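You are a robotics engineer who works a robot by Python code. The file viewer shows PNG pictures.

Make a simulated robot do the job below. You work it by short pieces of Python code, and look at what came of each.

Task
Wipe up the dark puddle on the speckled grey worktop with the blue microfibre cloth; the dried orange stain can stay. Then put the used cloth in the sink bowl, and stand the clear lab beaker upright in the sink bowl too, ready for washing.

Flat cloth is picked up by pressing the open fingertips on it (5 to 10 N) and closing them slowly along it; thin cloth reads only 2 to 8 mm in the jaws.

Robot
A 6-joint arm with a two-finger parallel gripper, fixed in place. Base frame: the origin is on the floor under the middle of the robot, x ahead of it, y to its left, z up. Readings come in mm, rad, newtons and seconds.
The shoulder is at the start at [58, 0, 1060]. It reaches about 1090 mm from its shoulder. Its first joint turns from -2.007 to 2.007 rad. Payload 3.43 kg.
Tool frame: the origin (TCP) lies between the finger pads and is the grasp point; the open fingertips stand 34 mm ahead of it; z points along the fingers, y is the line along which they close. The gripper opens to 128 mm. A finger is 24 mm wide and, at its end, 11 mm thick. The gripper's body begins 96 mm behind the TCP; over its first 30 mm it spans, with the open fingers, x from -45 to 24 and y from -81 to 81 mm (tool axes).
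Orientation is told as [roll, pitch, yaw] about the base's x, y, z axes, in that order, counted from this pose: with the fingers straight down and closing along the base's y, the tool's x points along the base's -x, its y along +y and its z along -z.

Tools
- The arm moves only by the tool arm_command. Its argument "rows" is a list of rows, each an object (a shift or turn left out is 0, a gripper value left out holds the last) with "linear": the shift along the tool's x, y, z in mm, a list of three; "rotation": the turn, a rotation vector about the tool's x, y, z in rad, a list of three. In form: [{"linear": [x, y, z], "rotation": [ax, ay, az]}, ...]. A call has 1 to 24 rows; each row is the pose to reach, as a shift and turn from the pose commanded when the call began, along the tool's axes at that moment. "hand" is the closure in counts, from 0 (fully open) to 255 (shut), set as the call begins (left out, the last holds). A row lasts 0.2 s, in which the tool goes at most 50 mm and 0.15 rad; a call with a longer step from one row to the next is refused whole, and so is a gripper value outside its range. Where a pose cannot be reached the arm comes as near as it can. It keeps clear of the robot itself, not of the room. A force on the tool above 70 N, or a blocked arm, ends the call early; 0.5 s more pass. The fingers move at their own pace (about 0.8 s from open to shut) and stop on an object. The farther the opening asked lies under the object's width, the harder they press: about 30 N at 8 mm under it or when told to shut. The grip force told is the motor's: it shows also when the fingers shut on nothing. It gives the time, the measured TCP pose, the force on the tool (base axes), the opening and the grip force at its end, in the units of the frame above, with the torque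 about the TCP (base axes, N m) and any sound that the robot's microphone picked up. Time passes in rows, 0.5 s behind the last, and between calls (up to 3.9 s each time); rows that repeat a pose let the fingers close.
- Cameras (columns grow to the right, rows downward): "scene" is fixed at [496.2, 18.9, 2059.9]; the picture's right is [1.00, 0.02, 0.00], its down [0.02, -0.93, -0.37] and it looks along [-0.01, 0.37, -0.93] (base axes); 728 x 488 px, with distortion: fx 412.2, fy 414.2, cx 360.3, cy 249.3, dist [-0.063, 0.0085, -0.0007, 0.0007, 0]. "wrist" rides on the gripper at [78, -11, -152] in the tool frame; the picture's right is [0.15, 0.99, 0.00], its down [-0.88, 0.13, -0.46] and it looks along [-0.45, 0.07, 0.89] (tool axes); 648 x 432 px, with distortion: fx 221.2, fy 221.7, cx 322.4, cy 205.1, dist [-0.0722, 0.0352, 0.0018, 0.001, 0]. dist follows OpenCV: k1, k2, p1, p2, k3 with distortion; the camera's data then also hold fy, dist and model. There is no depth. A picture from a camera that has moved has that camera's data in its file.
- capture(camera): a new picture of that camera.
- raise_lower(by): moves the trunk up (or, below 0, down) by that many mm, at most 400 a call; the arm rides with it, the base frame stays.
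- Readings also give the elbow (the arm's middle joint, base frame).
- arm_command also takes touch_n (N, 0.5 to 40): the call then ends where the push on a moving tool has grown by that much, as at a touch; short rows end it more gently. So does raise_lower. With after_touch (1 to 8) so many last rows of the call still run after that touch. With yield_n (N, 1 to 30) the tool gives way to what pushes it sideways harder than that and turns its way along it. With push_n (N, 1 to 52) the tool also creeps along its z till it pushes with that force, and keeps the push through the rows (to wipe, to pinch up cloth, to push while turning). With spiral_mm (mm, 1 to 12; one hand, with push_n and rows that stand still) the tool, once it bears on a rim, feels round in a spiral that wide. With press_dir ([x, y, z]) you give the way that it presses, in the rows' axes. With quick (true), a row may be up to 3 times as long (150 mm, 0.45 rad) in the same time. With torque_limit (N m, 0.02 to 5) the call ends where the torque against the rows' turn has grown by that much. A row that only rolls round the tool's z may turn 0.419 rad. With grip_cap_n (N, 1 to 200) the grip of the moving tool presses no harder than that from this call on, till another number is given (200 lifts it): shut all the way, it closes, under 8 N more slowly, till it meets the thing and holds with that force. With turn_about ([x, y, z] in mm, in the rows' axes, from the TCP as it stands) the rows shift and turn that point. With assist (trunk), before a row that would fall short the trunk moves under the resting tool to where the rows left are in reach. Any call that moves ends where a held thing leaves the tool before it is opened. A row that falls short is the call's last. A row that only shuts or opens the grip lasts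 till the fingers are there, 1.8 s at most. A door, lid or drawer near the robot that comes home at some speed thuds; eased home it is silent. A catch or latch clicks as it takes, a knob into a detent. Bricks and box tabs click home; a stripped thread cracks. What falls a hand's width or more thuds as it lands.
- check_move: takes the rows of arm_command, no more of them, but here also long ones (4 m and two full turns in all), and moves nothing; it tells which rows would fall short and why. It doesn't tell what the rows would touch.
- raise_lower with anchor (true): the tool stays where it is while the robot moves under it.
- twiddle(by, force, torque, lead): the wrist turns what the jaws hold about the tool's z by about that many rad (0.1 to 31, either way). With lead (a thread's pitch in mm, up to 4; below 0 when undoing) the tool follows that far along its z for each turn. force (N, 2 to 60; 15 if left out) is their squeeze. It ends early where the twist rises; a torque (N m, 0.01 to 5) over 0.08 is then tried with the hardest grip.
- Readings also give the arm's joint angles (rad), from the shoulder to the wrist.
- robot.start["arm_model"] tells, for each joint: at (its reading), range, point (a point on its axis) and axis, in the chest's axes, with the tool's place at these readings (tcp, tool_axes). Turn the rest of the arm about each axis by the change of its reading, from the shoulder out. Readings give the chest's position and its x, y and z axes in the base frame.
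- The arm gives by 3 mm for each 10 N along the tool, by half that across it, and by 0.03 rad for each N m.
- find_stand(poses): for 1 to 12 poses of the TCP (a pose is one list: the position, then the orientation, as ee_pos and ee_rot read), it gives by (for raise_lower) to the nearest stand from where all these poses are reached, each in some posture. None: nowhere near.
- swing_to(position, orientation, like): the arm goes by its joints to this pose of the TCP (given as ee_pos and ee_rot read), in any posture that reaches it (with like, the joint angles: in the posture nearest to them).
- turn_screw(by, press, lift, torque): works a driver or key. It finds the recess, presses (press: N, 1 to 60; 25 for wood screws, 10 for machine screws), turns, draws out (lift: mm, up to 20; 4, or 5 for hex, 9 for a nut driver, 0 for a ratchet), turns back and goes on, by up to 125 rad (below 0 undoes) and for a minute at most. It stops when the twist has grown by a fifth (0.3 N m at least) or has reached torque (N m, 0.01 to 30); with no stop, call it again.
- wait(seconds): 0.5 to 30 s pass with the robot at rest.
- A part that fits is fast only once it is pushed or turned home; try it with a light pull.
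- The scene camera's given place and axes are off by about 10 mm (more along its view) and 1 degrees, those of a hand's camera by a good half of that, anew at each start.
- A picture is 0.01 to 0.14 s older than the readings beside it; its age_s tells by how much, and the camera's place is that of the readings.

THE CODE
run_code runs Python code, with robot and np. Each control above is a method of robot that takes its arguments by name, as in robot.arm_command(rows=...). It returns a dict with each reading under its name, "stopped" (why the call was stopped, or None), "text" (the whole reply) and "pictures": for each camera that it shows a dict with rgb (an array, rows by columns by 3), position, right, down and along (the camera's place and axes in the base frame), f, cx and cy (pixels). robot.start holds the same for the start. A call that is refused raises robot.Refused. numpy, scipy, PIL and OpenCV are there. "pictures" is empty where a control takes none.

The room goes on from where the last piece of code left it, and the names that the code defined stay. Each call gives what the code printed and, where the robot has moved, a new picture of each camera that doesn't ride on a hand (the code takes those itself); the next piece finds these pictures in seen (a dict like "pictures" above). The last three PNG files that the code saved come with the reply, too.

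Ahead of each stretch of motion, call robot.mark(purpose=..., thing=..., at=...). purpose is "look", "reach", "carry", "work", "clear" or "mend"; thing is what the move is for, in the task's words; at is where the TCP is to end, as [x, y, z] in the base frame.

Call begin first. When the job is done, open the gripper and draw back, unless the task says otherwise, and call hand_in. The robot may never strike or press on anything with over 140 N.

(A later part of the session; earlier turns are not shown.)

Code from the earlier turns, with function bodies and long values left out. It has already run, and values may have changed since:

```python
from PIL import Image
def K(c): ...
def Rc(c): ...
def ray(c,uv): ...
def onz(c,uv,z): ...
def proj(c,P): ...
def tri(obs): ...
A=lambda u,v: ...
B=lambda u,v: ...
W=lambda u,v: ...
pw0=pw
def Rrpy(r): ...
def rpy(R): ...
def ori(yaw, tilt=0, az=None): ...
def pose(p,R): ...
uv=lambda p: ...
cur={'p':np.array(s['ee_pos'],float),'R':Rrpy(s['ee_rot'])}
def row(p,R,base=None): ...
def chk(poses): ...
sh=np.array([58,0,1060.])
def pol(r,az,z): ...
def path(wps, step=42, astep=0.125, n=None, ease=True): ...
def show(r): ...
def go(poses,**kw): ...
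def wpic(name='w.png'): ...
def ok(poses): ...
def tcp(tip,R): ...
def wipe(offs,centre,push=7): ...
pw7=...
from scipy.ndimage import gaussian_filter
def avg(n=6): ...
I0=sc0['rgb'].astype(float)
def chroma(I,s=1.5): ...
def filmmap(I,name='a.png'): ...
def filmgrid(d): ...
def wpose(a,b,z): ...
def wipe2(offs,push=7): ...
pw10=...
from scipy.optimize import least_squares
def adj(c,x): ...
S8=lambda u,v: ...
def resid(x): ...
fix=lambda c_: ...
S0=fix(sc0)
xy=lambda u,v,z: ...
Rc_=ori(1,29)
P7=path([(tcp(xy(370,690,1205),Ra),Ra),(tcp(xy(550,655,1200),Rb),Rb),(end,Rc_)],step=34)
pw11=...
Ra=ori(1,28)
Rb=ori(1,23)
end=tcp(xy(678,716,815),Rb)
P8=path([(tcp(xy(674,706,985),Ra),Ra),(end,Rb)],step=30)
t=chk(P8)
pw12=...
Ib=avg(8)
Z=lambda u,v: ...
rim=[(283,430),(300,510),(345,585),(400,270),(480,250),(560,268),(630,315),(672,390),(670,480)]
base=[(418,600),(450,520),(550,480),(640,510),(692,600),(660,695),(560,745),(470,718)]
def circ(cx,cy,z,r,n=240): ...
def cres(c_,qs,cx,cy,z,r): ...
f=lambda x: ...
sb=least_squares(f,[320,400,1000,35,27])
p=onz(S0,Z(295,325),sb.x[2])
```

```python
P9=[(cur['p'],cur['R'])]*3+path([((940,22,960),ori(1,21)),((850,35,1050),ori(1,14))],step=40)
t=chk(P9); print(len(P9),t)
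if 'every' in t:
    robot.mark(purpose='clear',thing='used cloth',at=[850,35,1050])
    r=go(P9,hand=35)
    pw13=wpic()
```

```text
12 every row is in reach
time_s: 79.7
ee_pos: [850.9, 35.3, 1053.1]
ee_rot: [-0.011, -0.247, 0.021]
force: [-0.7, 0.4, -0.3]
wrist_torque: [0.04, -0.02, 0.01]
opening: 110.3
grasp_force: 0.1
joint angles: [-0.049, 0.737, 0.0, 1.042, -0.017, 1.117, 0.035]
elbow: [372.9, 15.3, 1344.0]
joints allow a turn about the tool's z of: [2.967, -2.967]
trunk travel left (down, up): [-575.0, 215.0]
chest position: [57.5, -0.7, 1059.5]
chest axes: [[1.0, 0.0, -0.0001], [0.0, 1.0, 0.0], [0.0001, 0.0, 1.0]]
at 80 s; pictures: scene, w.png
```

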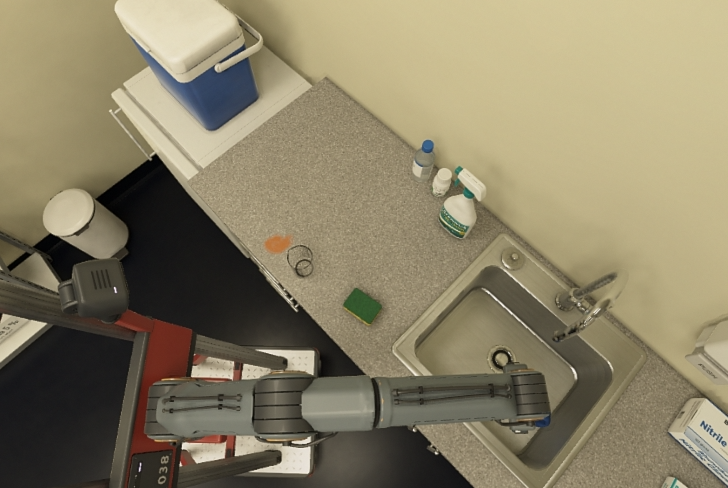

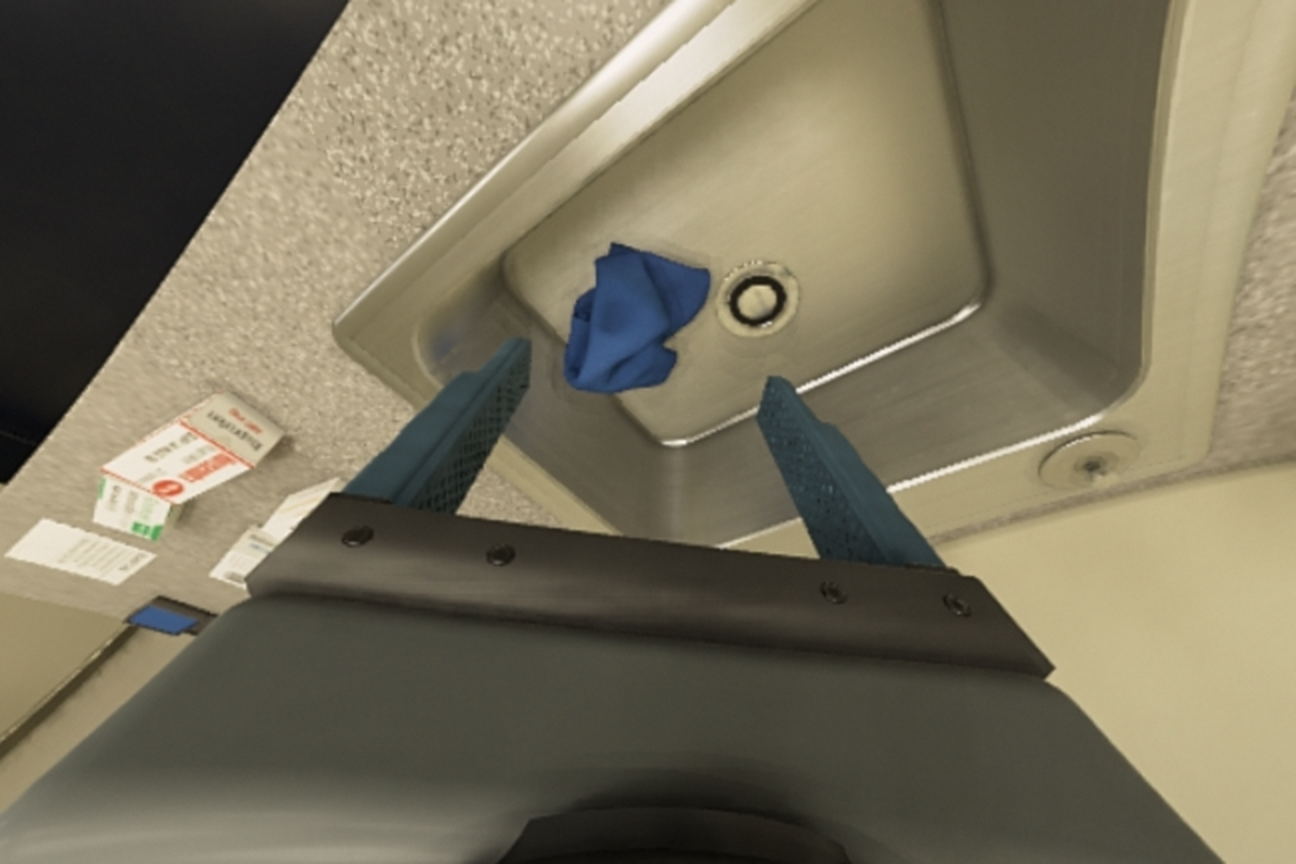

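```python
Rv=ori(0)
P10=path([((640,170,1095),ori(0,5)),((380,365,1095),Rv),((324,397,1072),Rv)],step=44)
t=chk(P10); print(len(P10),t)
if 'every' in t:
    robot.mark(purpose='reach',thing='clear lab beaker',at=[324,397,1072])
    r=go(P10)
    pw14=wpic()
    Image.fromarray(pw14['rgb']).crop((240,90,420,270)).resize((1080,1080),Image.BICUBIC).save('a.png')
```

```text
17 every row is in reach
time_s: 83.6
ee_pos: [322.6, 396.7, 1076.2]
ee_rot: [-0.01, -0.002, 0.001]
force: [-0.1, -0.3, 0.5]
wrist_torque: [-0.01, 0.01, 0.01]
opening: 110.3
grasp_force: 0.2
joint angles: [-0.988, 0.103, 0.0, 1.92, -0.007, 1.126, 0.991]
elbow: [101.5, 70.5, 1472.3]
joints allow a turn about the tool's z of: [1.92, -4.014]
trunk travel left (down, up): [-575.0, 215.0]
chest position: [57.4, -0.7, 1059.5]
chest axes: [[1.0, 0.0, 0.0], [0.0, 1.0, 0.0], [0.0, 0.0, 1.0]]
at 84 s; pictures: scene, w.png, a.png
```

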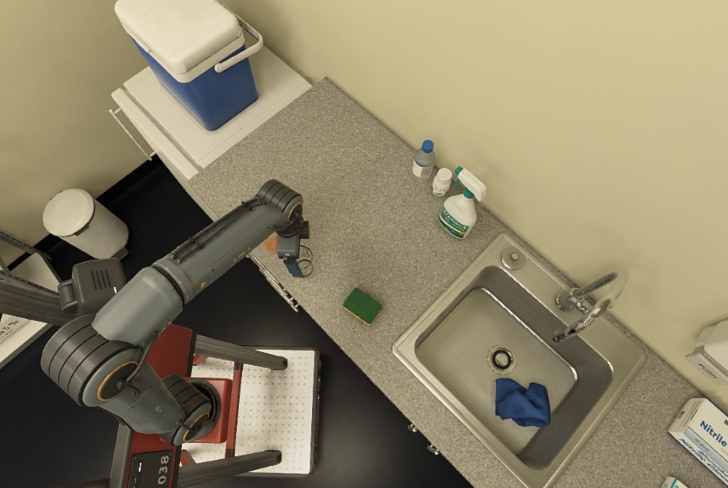

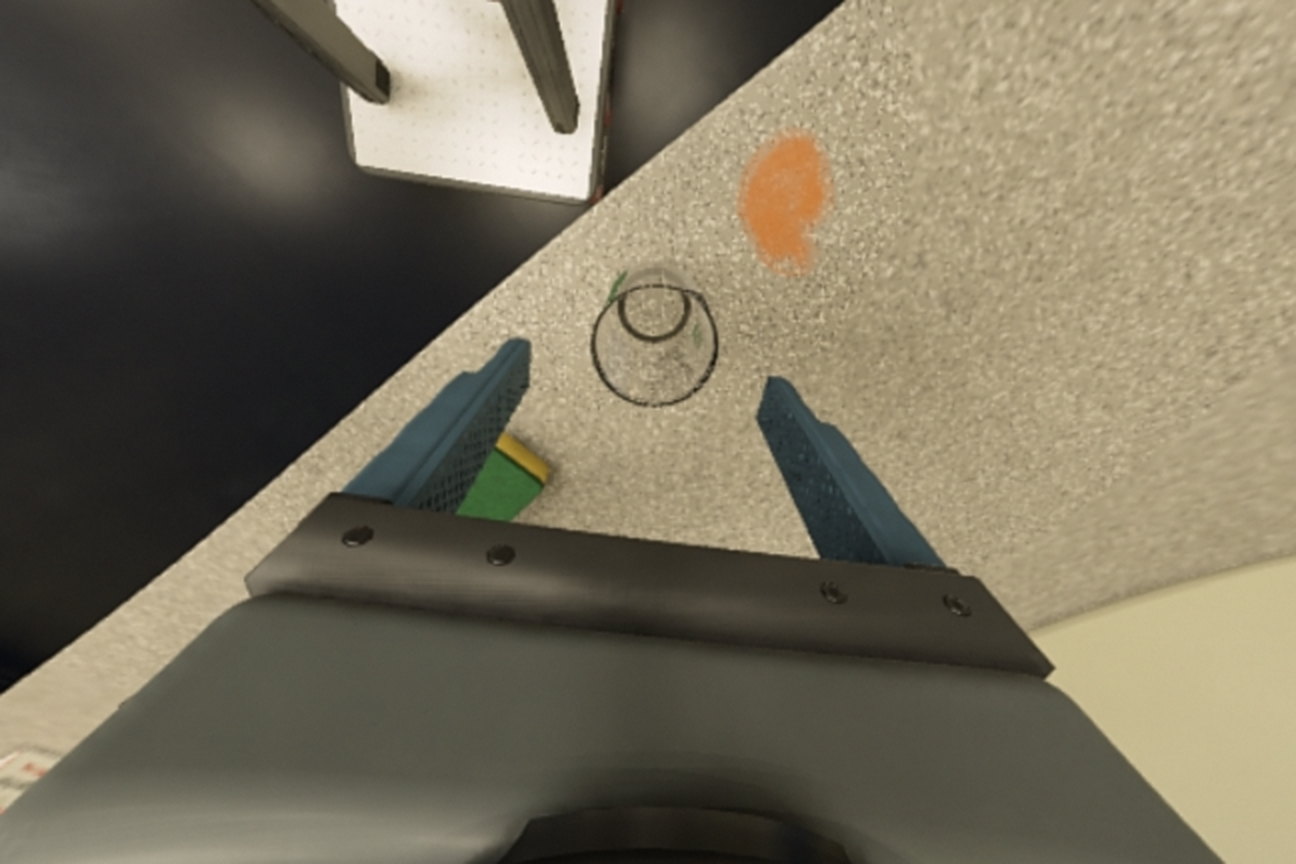

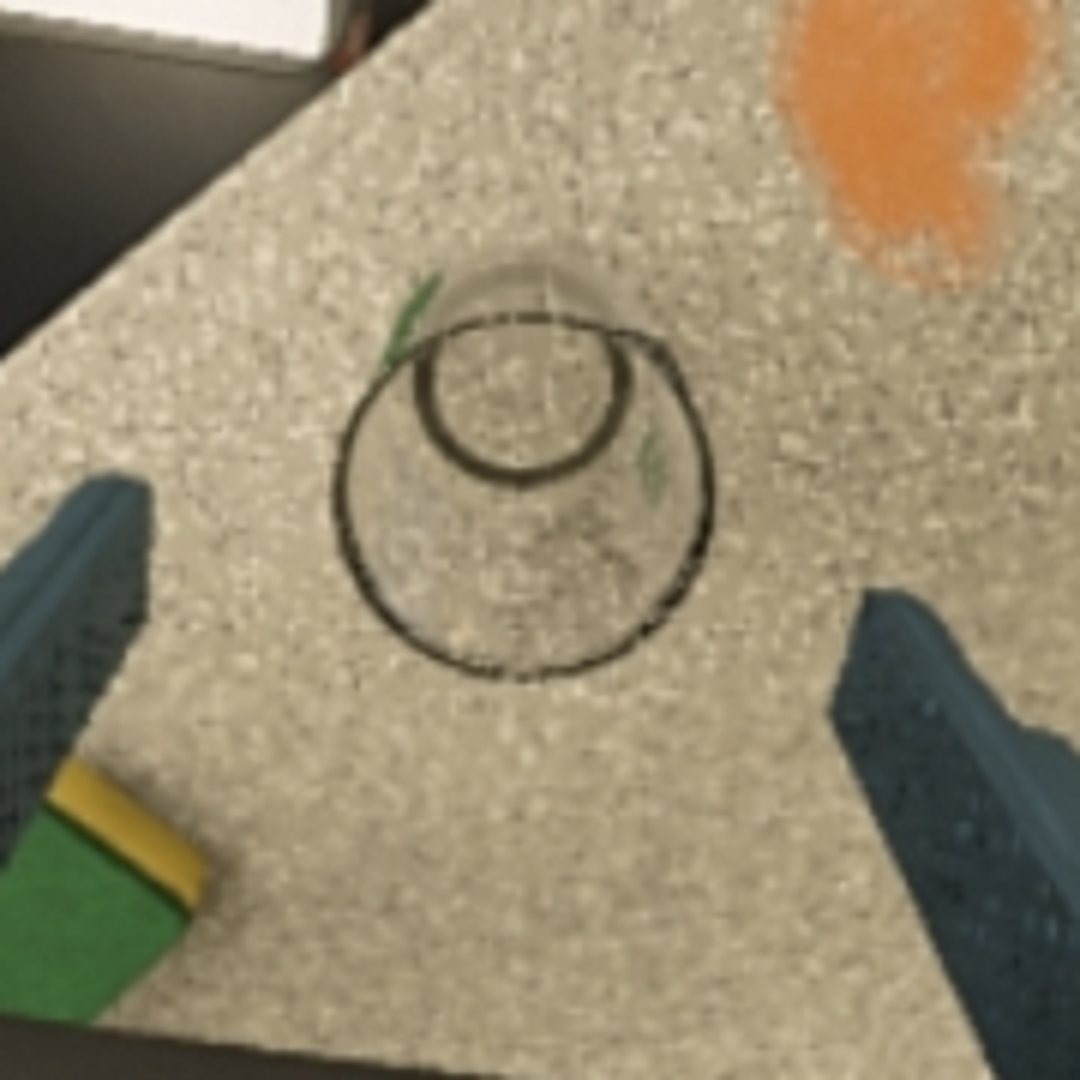

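```python
Q=lambda u,v:(240+(u+.5)/6-.5,90+(v+.5)/6-.5)
wr=[(339,500),(360,578),(420,645),(520,678),(620,648),(685,580),(709,490),(530,317),(440,335),(370,400)]
wb=[(423,380),(445,445),(520,480),(595,450),(623,380),(530,272)]
Wc=fix(pw14)
f=lambda x:np.r_[cres(S0,[Z(*q) for q in rim],x[0]+x[5],x[1]+x[6],x[2],x[3]),cres(S0,[Z(*q) for q in base],x[0]+x[5],x[1]+x[6],914,x[4]),
  2*cres(Wc,[Q(*q) for q in wr],*x[:4]),2*cres(Wc,[Q(*q) for q in wb],x[0],x[1],914,x[4]),x[5:7]/4]
sb=least_squares(f,[320,400,1000,35,27,0,0]); print(sb.x,sb.fun)
# where the fingertips show against where they should
Rm=Rrpy(r['ee_rot']);pm=np.array(r['ee_pos'])
for cam in (pw14,Wc):
  print([((proj(cam,pm+Rm@np.array([x,y,34]))[0]-[240,90]+.5)*6).round() for y in (-55.15,55.15) for x in (12,-12)])
  print(least_squares(lambda x:cres(cam,[Q(*q) for q in wr],x[0],x[1],sb.x[2],x[2]),[320,400,35]).x)
```

```text
[ 321.593  399.44  1007.851   33.694   25.353    0.485   -1.103] [ 0.906 -0.227  1.16   1.164  1.156  0.044  0.052  0.456  0.623 -0.034
  1.335  0.201 -0.304  0.928  1.539  1.277  0.249 -0.74  -0.886  0.017
  1.413 -0.423 -1.352 -0.761  0.298  0.652 -0.886 -2.046  0.086  0.538
  0.094 -1.78   0.512  0.121 -0.276]
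[array([134., 468.]), array([130., 617.]), array([869., 571.]), array([828., 710.])]
[320.219 400.524  32.414]
[array([157., 459.]), array([151., 603.]), array([864., 565.]), array([824., 700.])]
[321.624 399.382  33.55 ]
at 84 s; pictures: none, as the robot has not moved
```

```python
cur['p']=np.array(r['ee_pos'],float); cur['R']=Rrpy(r['ee_rot'])
Gb=np.array([321.6,399.6,984])
P11=path([((321.6,399.6,1040),Rv),(Gb,Rv)],step=22)
print(chk(P11))
robot.mark(purpose='reach',thing='clear lab beaker',at=[float(x) for x in Gb])
r=go(P11,hand=65)
if not r['stopped'] and np.linalg.norm(r['force'])<3:
    r=go([(Gb,Rv)]*3,hand=255,grip_cap_n=14)
pw15=wpic()
```

```text
every row is in reach
time_s: 85.3
ee_pos: [321.9, 400.5, 981.2]
ee_rot: [-0.003, 0.009, 0.001]
force: [-0.3, 0.4, 0.3]
wrist_torque: [0.0, 0.03, -0.03]
opening: 95.1
grasp_force: 0.1
joint angles: [-0.986, 0.209, 0.0, 2.032, 0.007, 0.909, 0.983]
elbow: [126.3, 107.9, 1458.2]
joints allow a turn about the tool's z of: [1.92, -4.014]
trunk travel left (down, up): [-575.0, 215.0]
chest position: [57.4, -0.5, 1059.5]
chest axes: [[1.0, 0.0, -0.0001], [0.0, 1.0, -0.0002], [0.0001, 0.0002, 1.0]]
time_s: 87.7
ee_pos: [321.8, 400.3, 981.2]
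ee_rot: [-0.003, 0.009, 0.001]
force: [-0.3, -0.1, -0.2]
mean force: [-0.26, 0.04, 0.01]
wrist_torque: [0.02, 0.03, -0.03]
opening: 70.5
grasp_force: 11.9
joint angles: [-0.988, 0.208, 0.0, 2.032, 0.007, 0.908, 0.984]
elbow: [126.3, 107.9, 1458.2]
joints allow a turn about the tool's z of: [1.92, -4.014]
trunk travel left (down, up): [-575.0, 215.0]
chest position: [57.4, -0.6, 1059.5]
chest axes: [[1.0, 0.0, 0.0], [0.0, 1.0, -0.0001], [0.0, 0.0001, 1.0]]
at 88 s; pictures: scene, w.png
```

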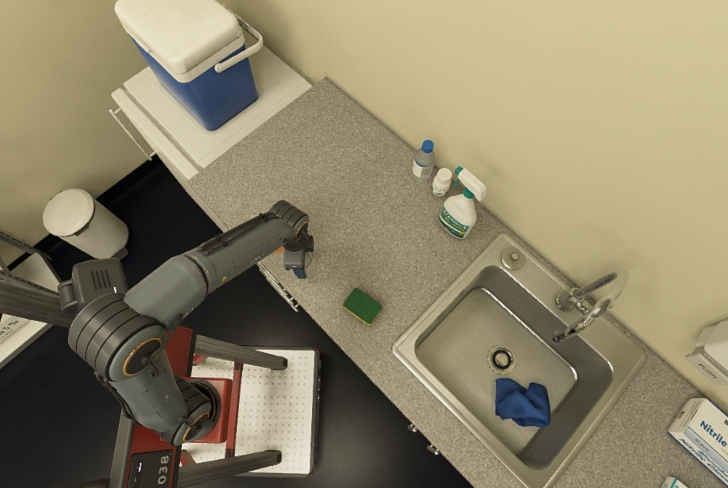

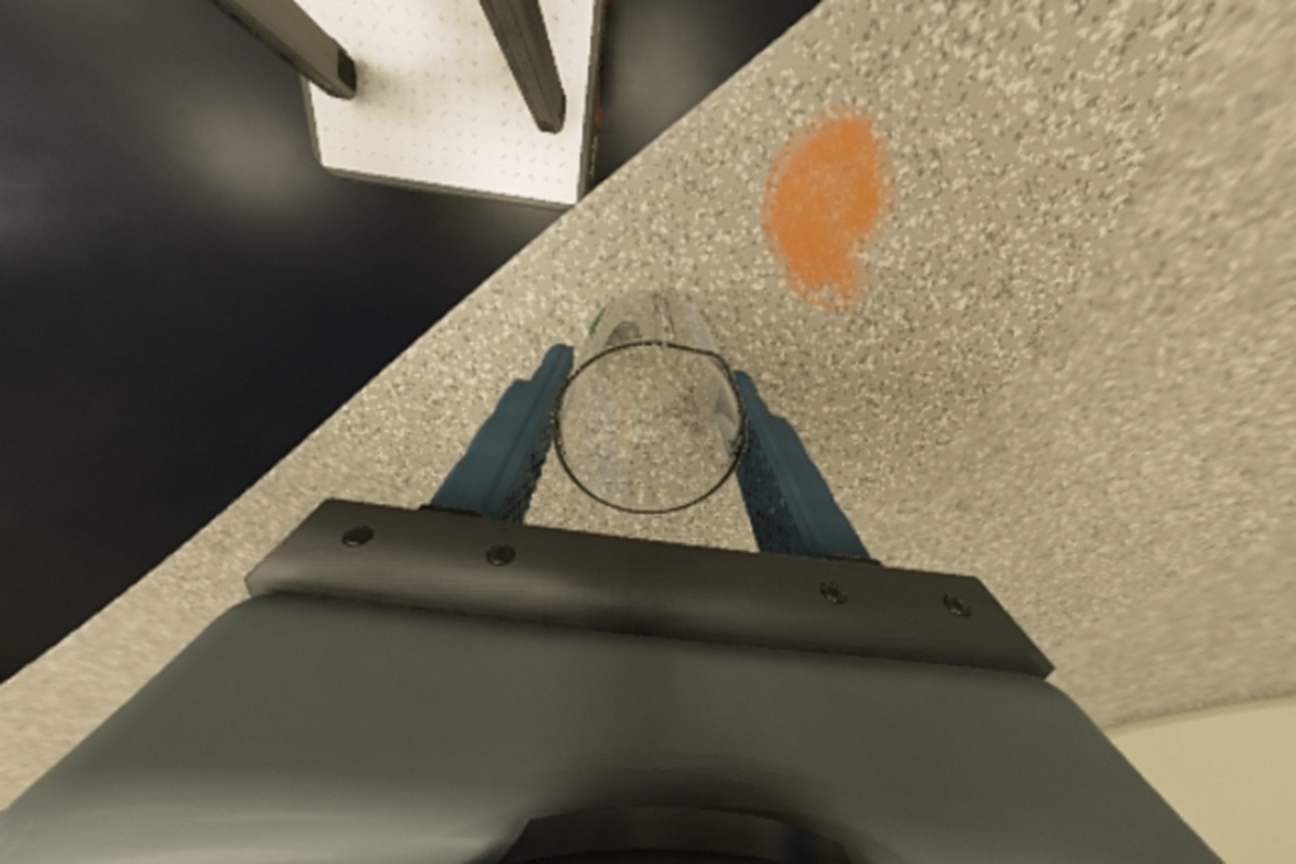

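```python
cur['p']=np.array(r['ee_pos'],float); cur['R']=Rrpy(r['ee_rot']); Rb_=cur['R'].copy()
T=xy(447,715,838)
P12=path([((330,397,1030),Rb_),((450,350,1075),Rb_),((740,225,1055),Rb_),((T[0]-5,T[1]+2,980),Rb_),(T,Rb_)],step=38)
t=chk(P12); print(len(P12),t)
print(np.array([np.r_[p,uv(p)[:2]] for p,_ in P12]).round())
if 'every' in t and len(P12)<=24:
    robot.mark(purpose='carry',thing='clear lab beaker',at=[float(x) for x in T])
    r=go(P12)
    pw16=wpic()
```

```text
23 every row is in reach
[[ 322.  400.  994.  -55.  511.]
 [ 327.  398. 1021.  -51.  513.]
 [ 348.  390. 1047.  -30.  522.]
 [ 379.  378. 1062.    0.  535.]
 [ 411.  365. 1071.   32.  549.]
 [ 445.  352. 1075.   65.  563.]
 [ 478.  338. 1075.   99.  577.]
 [ 511.  324. 1074.  132.  591.]
 [ 545.  310. 1073.  166.  605.]
 [ 578.  296. 1072.  199.  618.]
 [ 611.  282. 1070.  233.  631.]
 [ 644.  267. 1067.  267.  644.]
 [ 677.  253. 1064.  300.  657.]
 [ 710.  238. 1060.  334.  670.]
 [ 743.  224. 1054.  367.  683.]
 [ 773.  211. 1039.  397.  695.]
 [ 798.  200. 1016.  423.  705.]
 [ 816.  192.  986.  441.  712.]
 [ 819.  191.  950.  444.  714.]
 [ 820.  190.  914.  446.  714.]
 [ 821.  190.  878.  447.  715.]
 [ 822.  190.  851.  447.  715.]
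 [ 822.  190.  838.  447.  715.]]
time_s: 92.8
ee_pos: [821.9, 188.0, 838.5]
ee_rot: [-0.001, 0.007, 0.001]
force: [0.2, -1.1, -1.6]
wrist_torque: [0.02, 0.0, -0.03]
opening: 70.4
grasp_force: 14.8
joint angles: [-0.241, 1.073, 0.0, 0.92, 0.0, 1.157, 0.241]
elbow: [434.2, 93.3, 1225.8]
joints allow a turn about the tool's z of: [2.618, -3.142]
trunk travel left (down, up): [-575.0, 215.0]
chest position: [57.5, -0.6, 1059.6]
chest axes: [[1.0, 0.0, -0.0001], [0.0, 1.0, -0.0001], [0.0001, 0.0001, 1.0]]
at 93 s; pictures: scene, w.png
```

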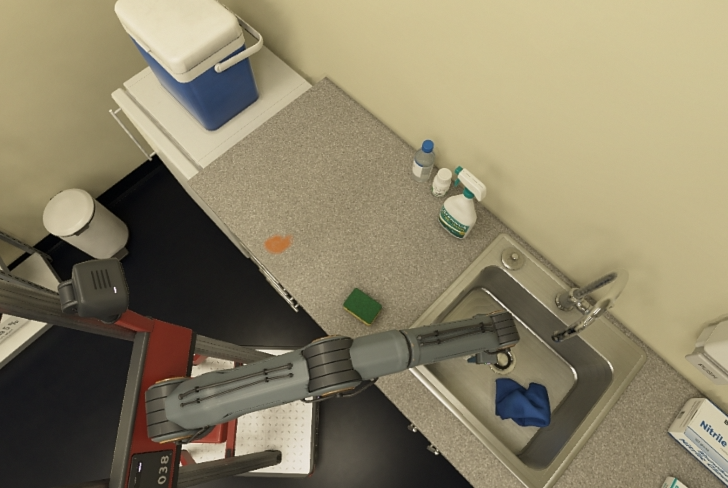

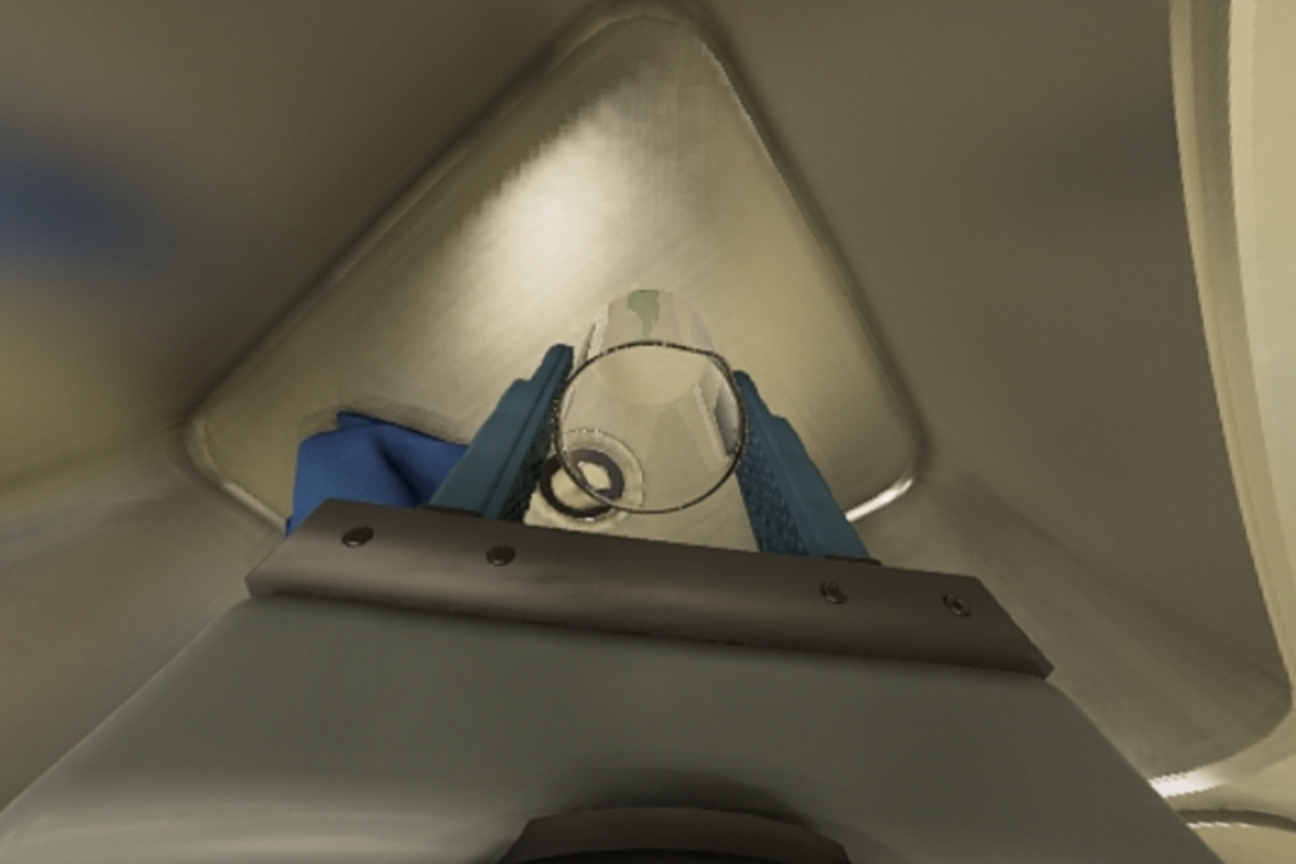

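```python
robot.mark(purpose='carry',thing='clear lab beaker',at=[float(T[0]),float(T[1]),808.])
zs=[5,10,15,19,23,26,29,32,35,38,41,44,47,50]
r=go([(T-[0,0,z],Rb_) for z in zs],touch_n=3)
pw17=wpic()
```

```text
time_s: 95.0
ee_pos: [822.5, 188.9, 812.0]
ee_rot: [-0.001, 0.007, 0.001]
force: [0.5, -0.9, 1.1]
wrist_torque: [-0.03, 0.0, -0.02]
opening: 70.4
grasp_force: 14.8
joint angles: [-0.243, 1.108, 0.0, 0.916, 0.0, 1.126, 0.243]
elbow: [440.7, 93.7, 1211.5]
joints allow a turn about the tool's z of: [2.618, -3.142]
trunk travel left (down, up): [-575.0, 215.0]
chest position: [57.4, -0.6, 1059.5]
chest axes: [[1.0, 0.0, -0.0001], [0.0, 1.0, -0.0001], [0.0001, 0.0001, 1.0]]
stopped in row 9: the force on the tool changed by as much as was asked; the commanded pose now lies on the row's line, as far along as the tool got
at 95 s; pictures: scene, w.png
```

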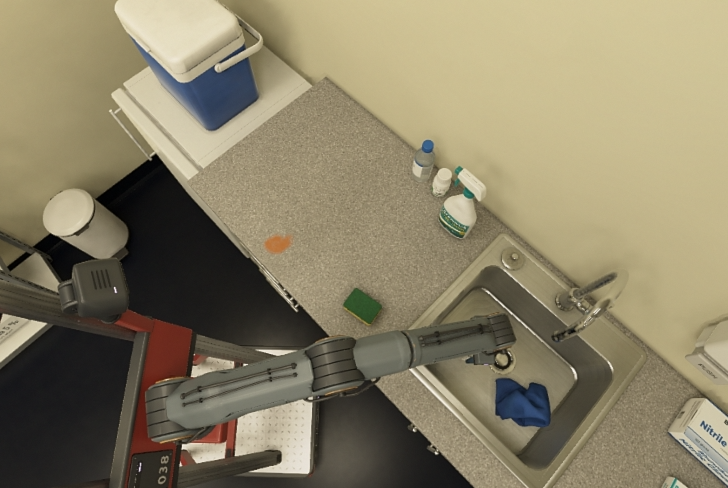

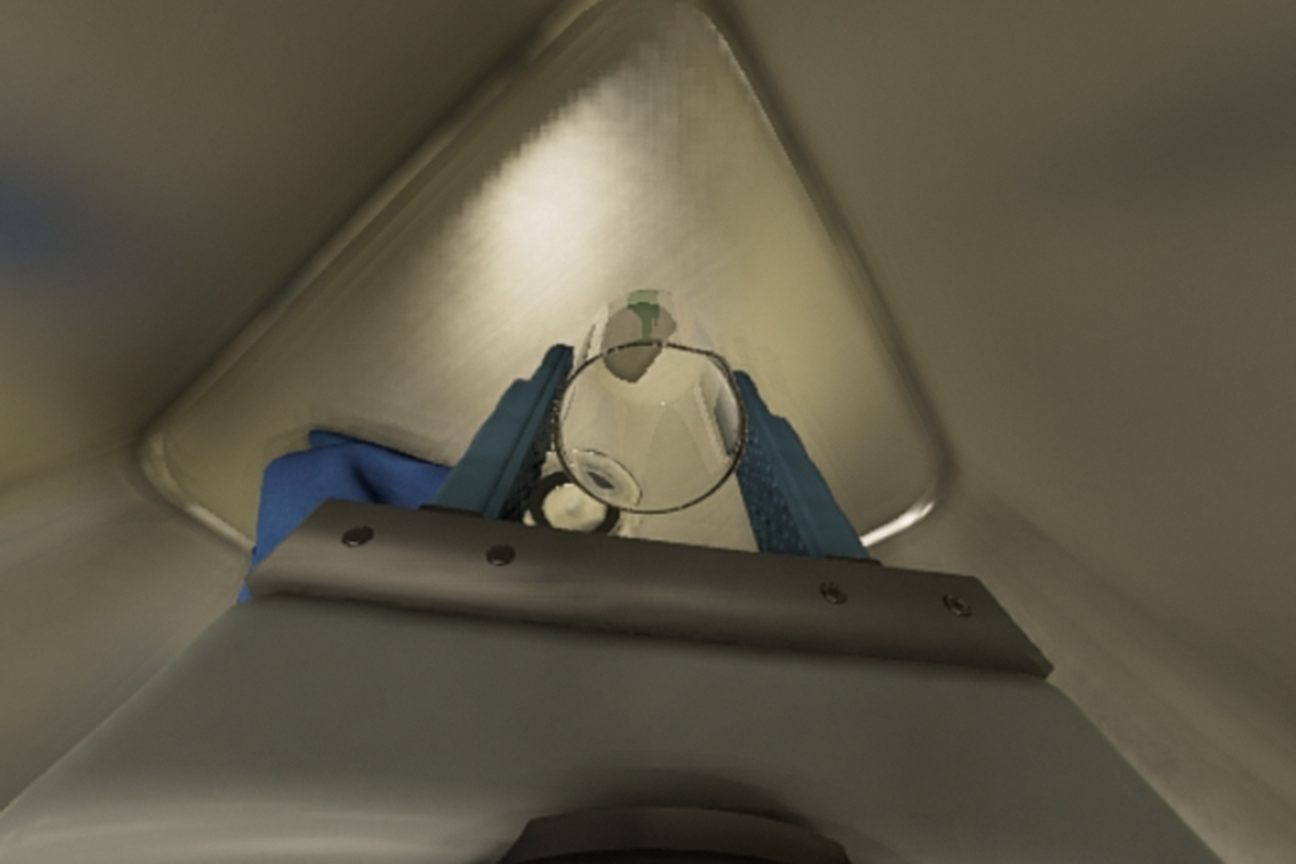

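```python
p0=cur['p'].copy(); R_=cur['R'].copy()
P13=[(p0,R_)]*4+path([(p0+[0,0,80],R_),(p0+[-12,-5,170],R_),((720,120,1075),Rv),((590,30,1120),Rv)],step=40)
t=chk(P13); print(len(P13),t)
if 'every' in t and len(P13)<=24:
    robot.mark(purpose='clear',thing='clear lab beaker',at=[590,30,1120])
    r=go(P13,hand=45)
    pw18=wpic()
    If=avg(6)
    Image.fromarray(If.astype(np.uint8)).crop((400,270,620,470)).resize((1100,1000),Image.BICUBIC).save('a.png')
    diff=np.abs(gaussian_filter(If-I0,(1,1,0))).max(2)
    Image.fromarray(np.clip(diff*8,0,255).astype(np.uint8)).resize((1092,732)).save('b.png')
```

```text
19 every row is in reach
time_s: 99.6
ee_pos: [590.9, 30.9, 1121.8]
ee_rot: [0.005, -0.006, 0.0]
force: [0.0, 0.1, -0.5]
wrist_torque: [0.02, -0.04, 0.01]
opening: 105.5
grasp_force: 0.0
joint angles: [-0.056, 0.188, 0.0, 1.702, 0.002, 1.246, 0.056]
elbow: [173.9, 9.4, 1463.8]
joints allow a turn about the tool's z of: [2.793, -2.967]
trunk travel left (down, up): [-575.0, 215.0]
chest position: [57.3, -0.7, 1059.5]
chest axes: [[1.0, 0.0, 0.0], [0.0, 1.0, 0.0], [0.0, 0.0, 1.0]]
at 100 s; pictures: scene, w.png, a.png, b.png
```

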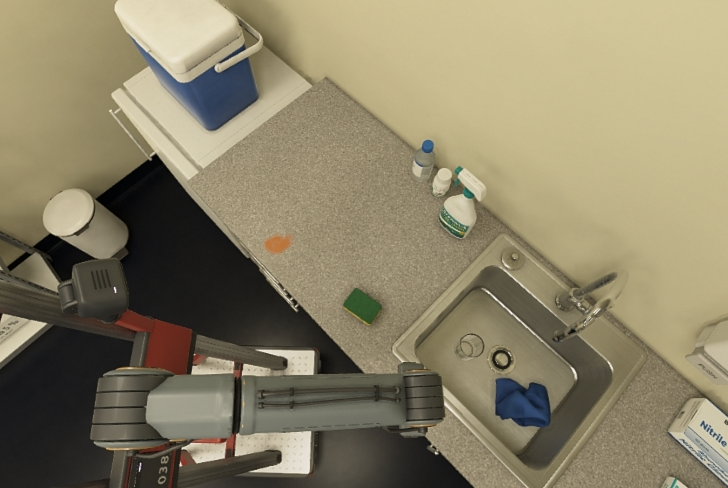

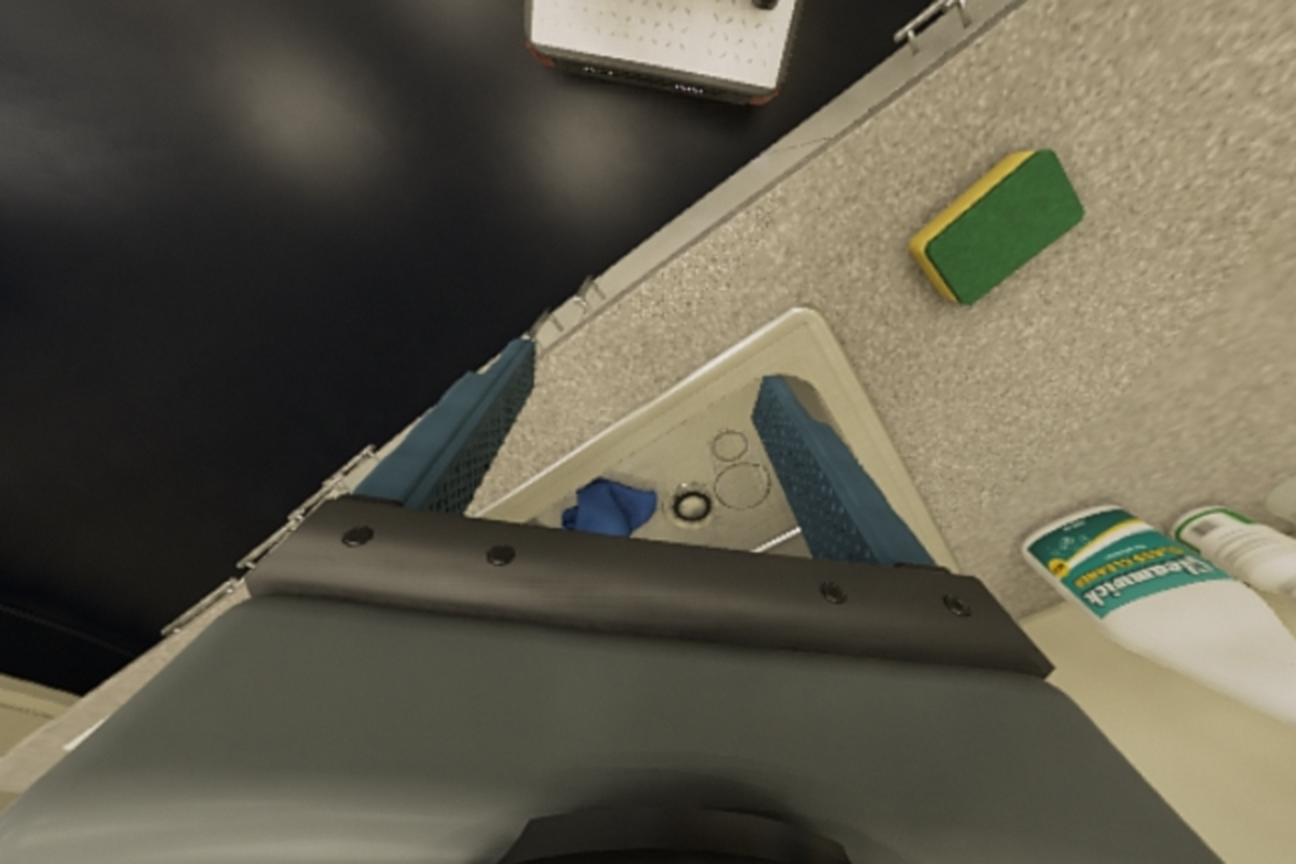

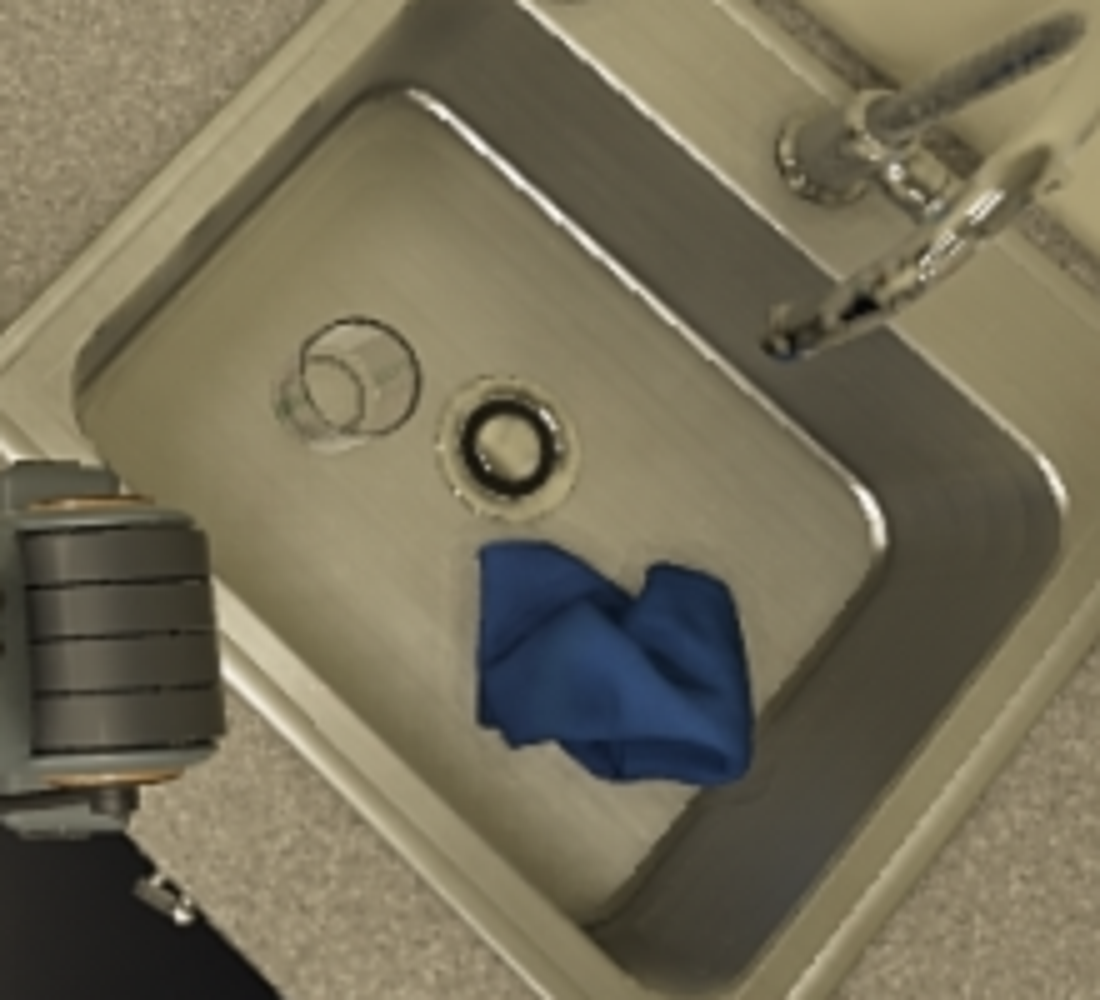

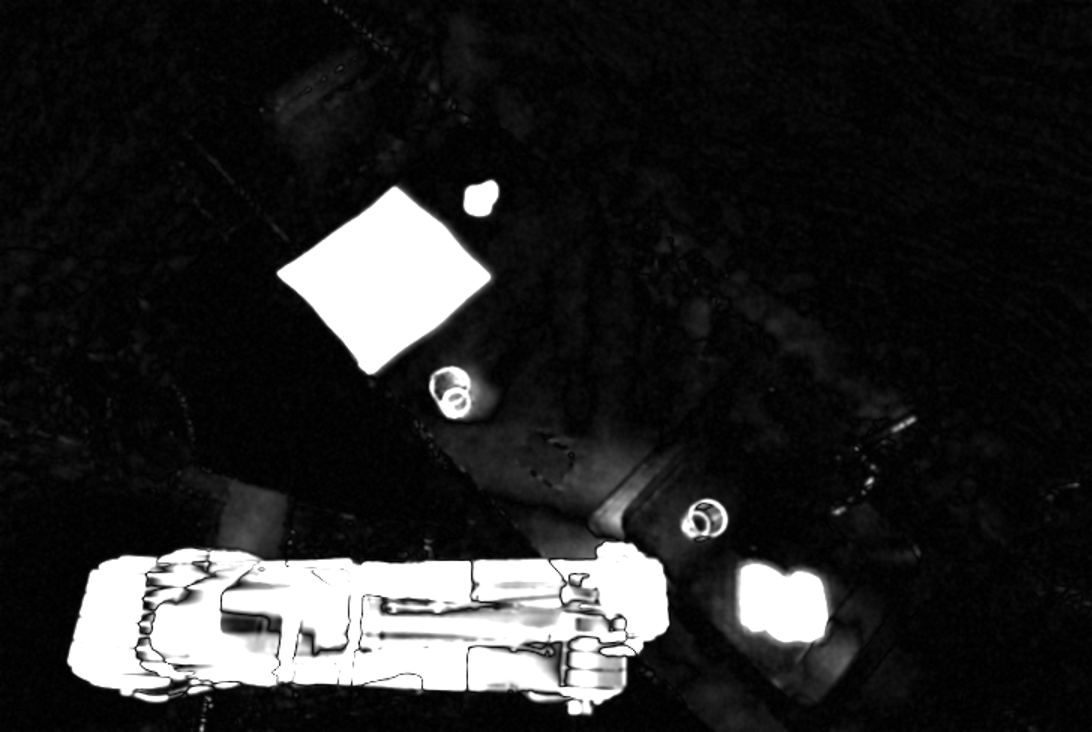

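```python
F=lambda u,v:(400+(u+.5)/5-.5,270+(v+.5)/5-.5)
a=tri([(S0,F(360,377)),(fix(pw18),W(742,486))]); b=tri([(S0,F(322,398)),(fix(pw18),W(729,445))])
print(a,b); d=a[0]-b[0]; print('lean deg',np.degrees(np.arctan2(np.hypot(d[0],d[1]),d[2])))
cf=chroma(If); print('tint at spot',(cf-np.median(cf[100:160,285:352]))[120:145,308:333].mean())
```

```text
(array([825.81 , 186.01 , 838.131]), [0.3, 0.3]) (array([825.271, 185.577, 743.181]), [0.9, 0.9])
lean deg 0.4170327334158954
tint at spot -0.00047593024292677224
at 100 s; pictures: none, as the robot has not moved
```

Request:
hand_in()

```text
Handed in.
```

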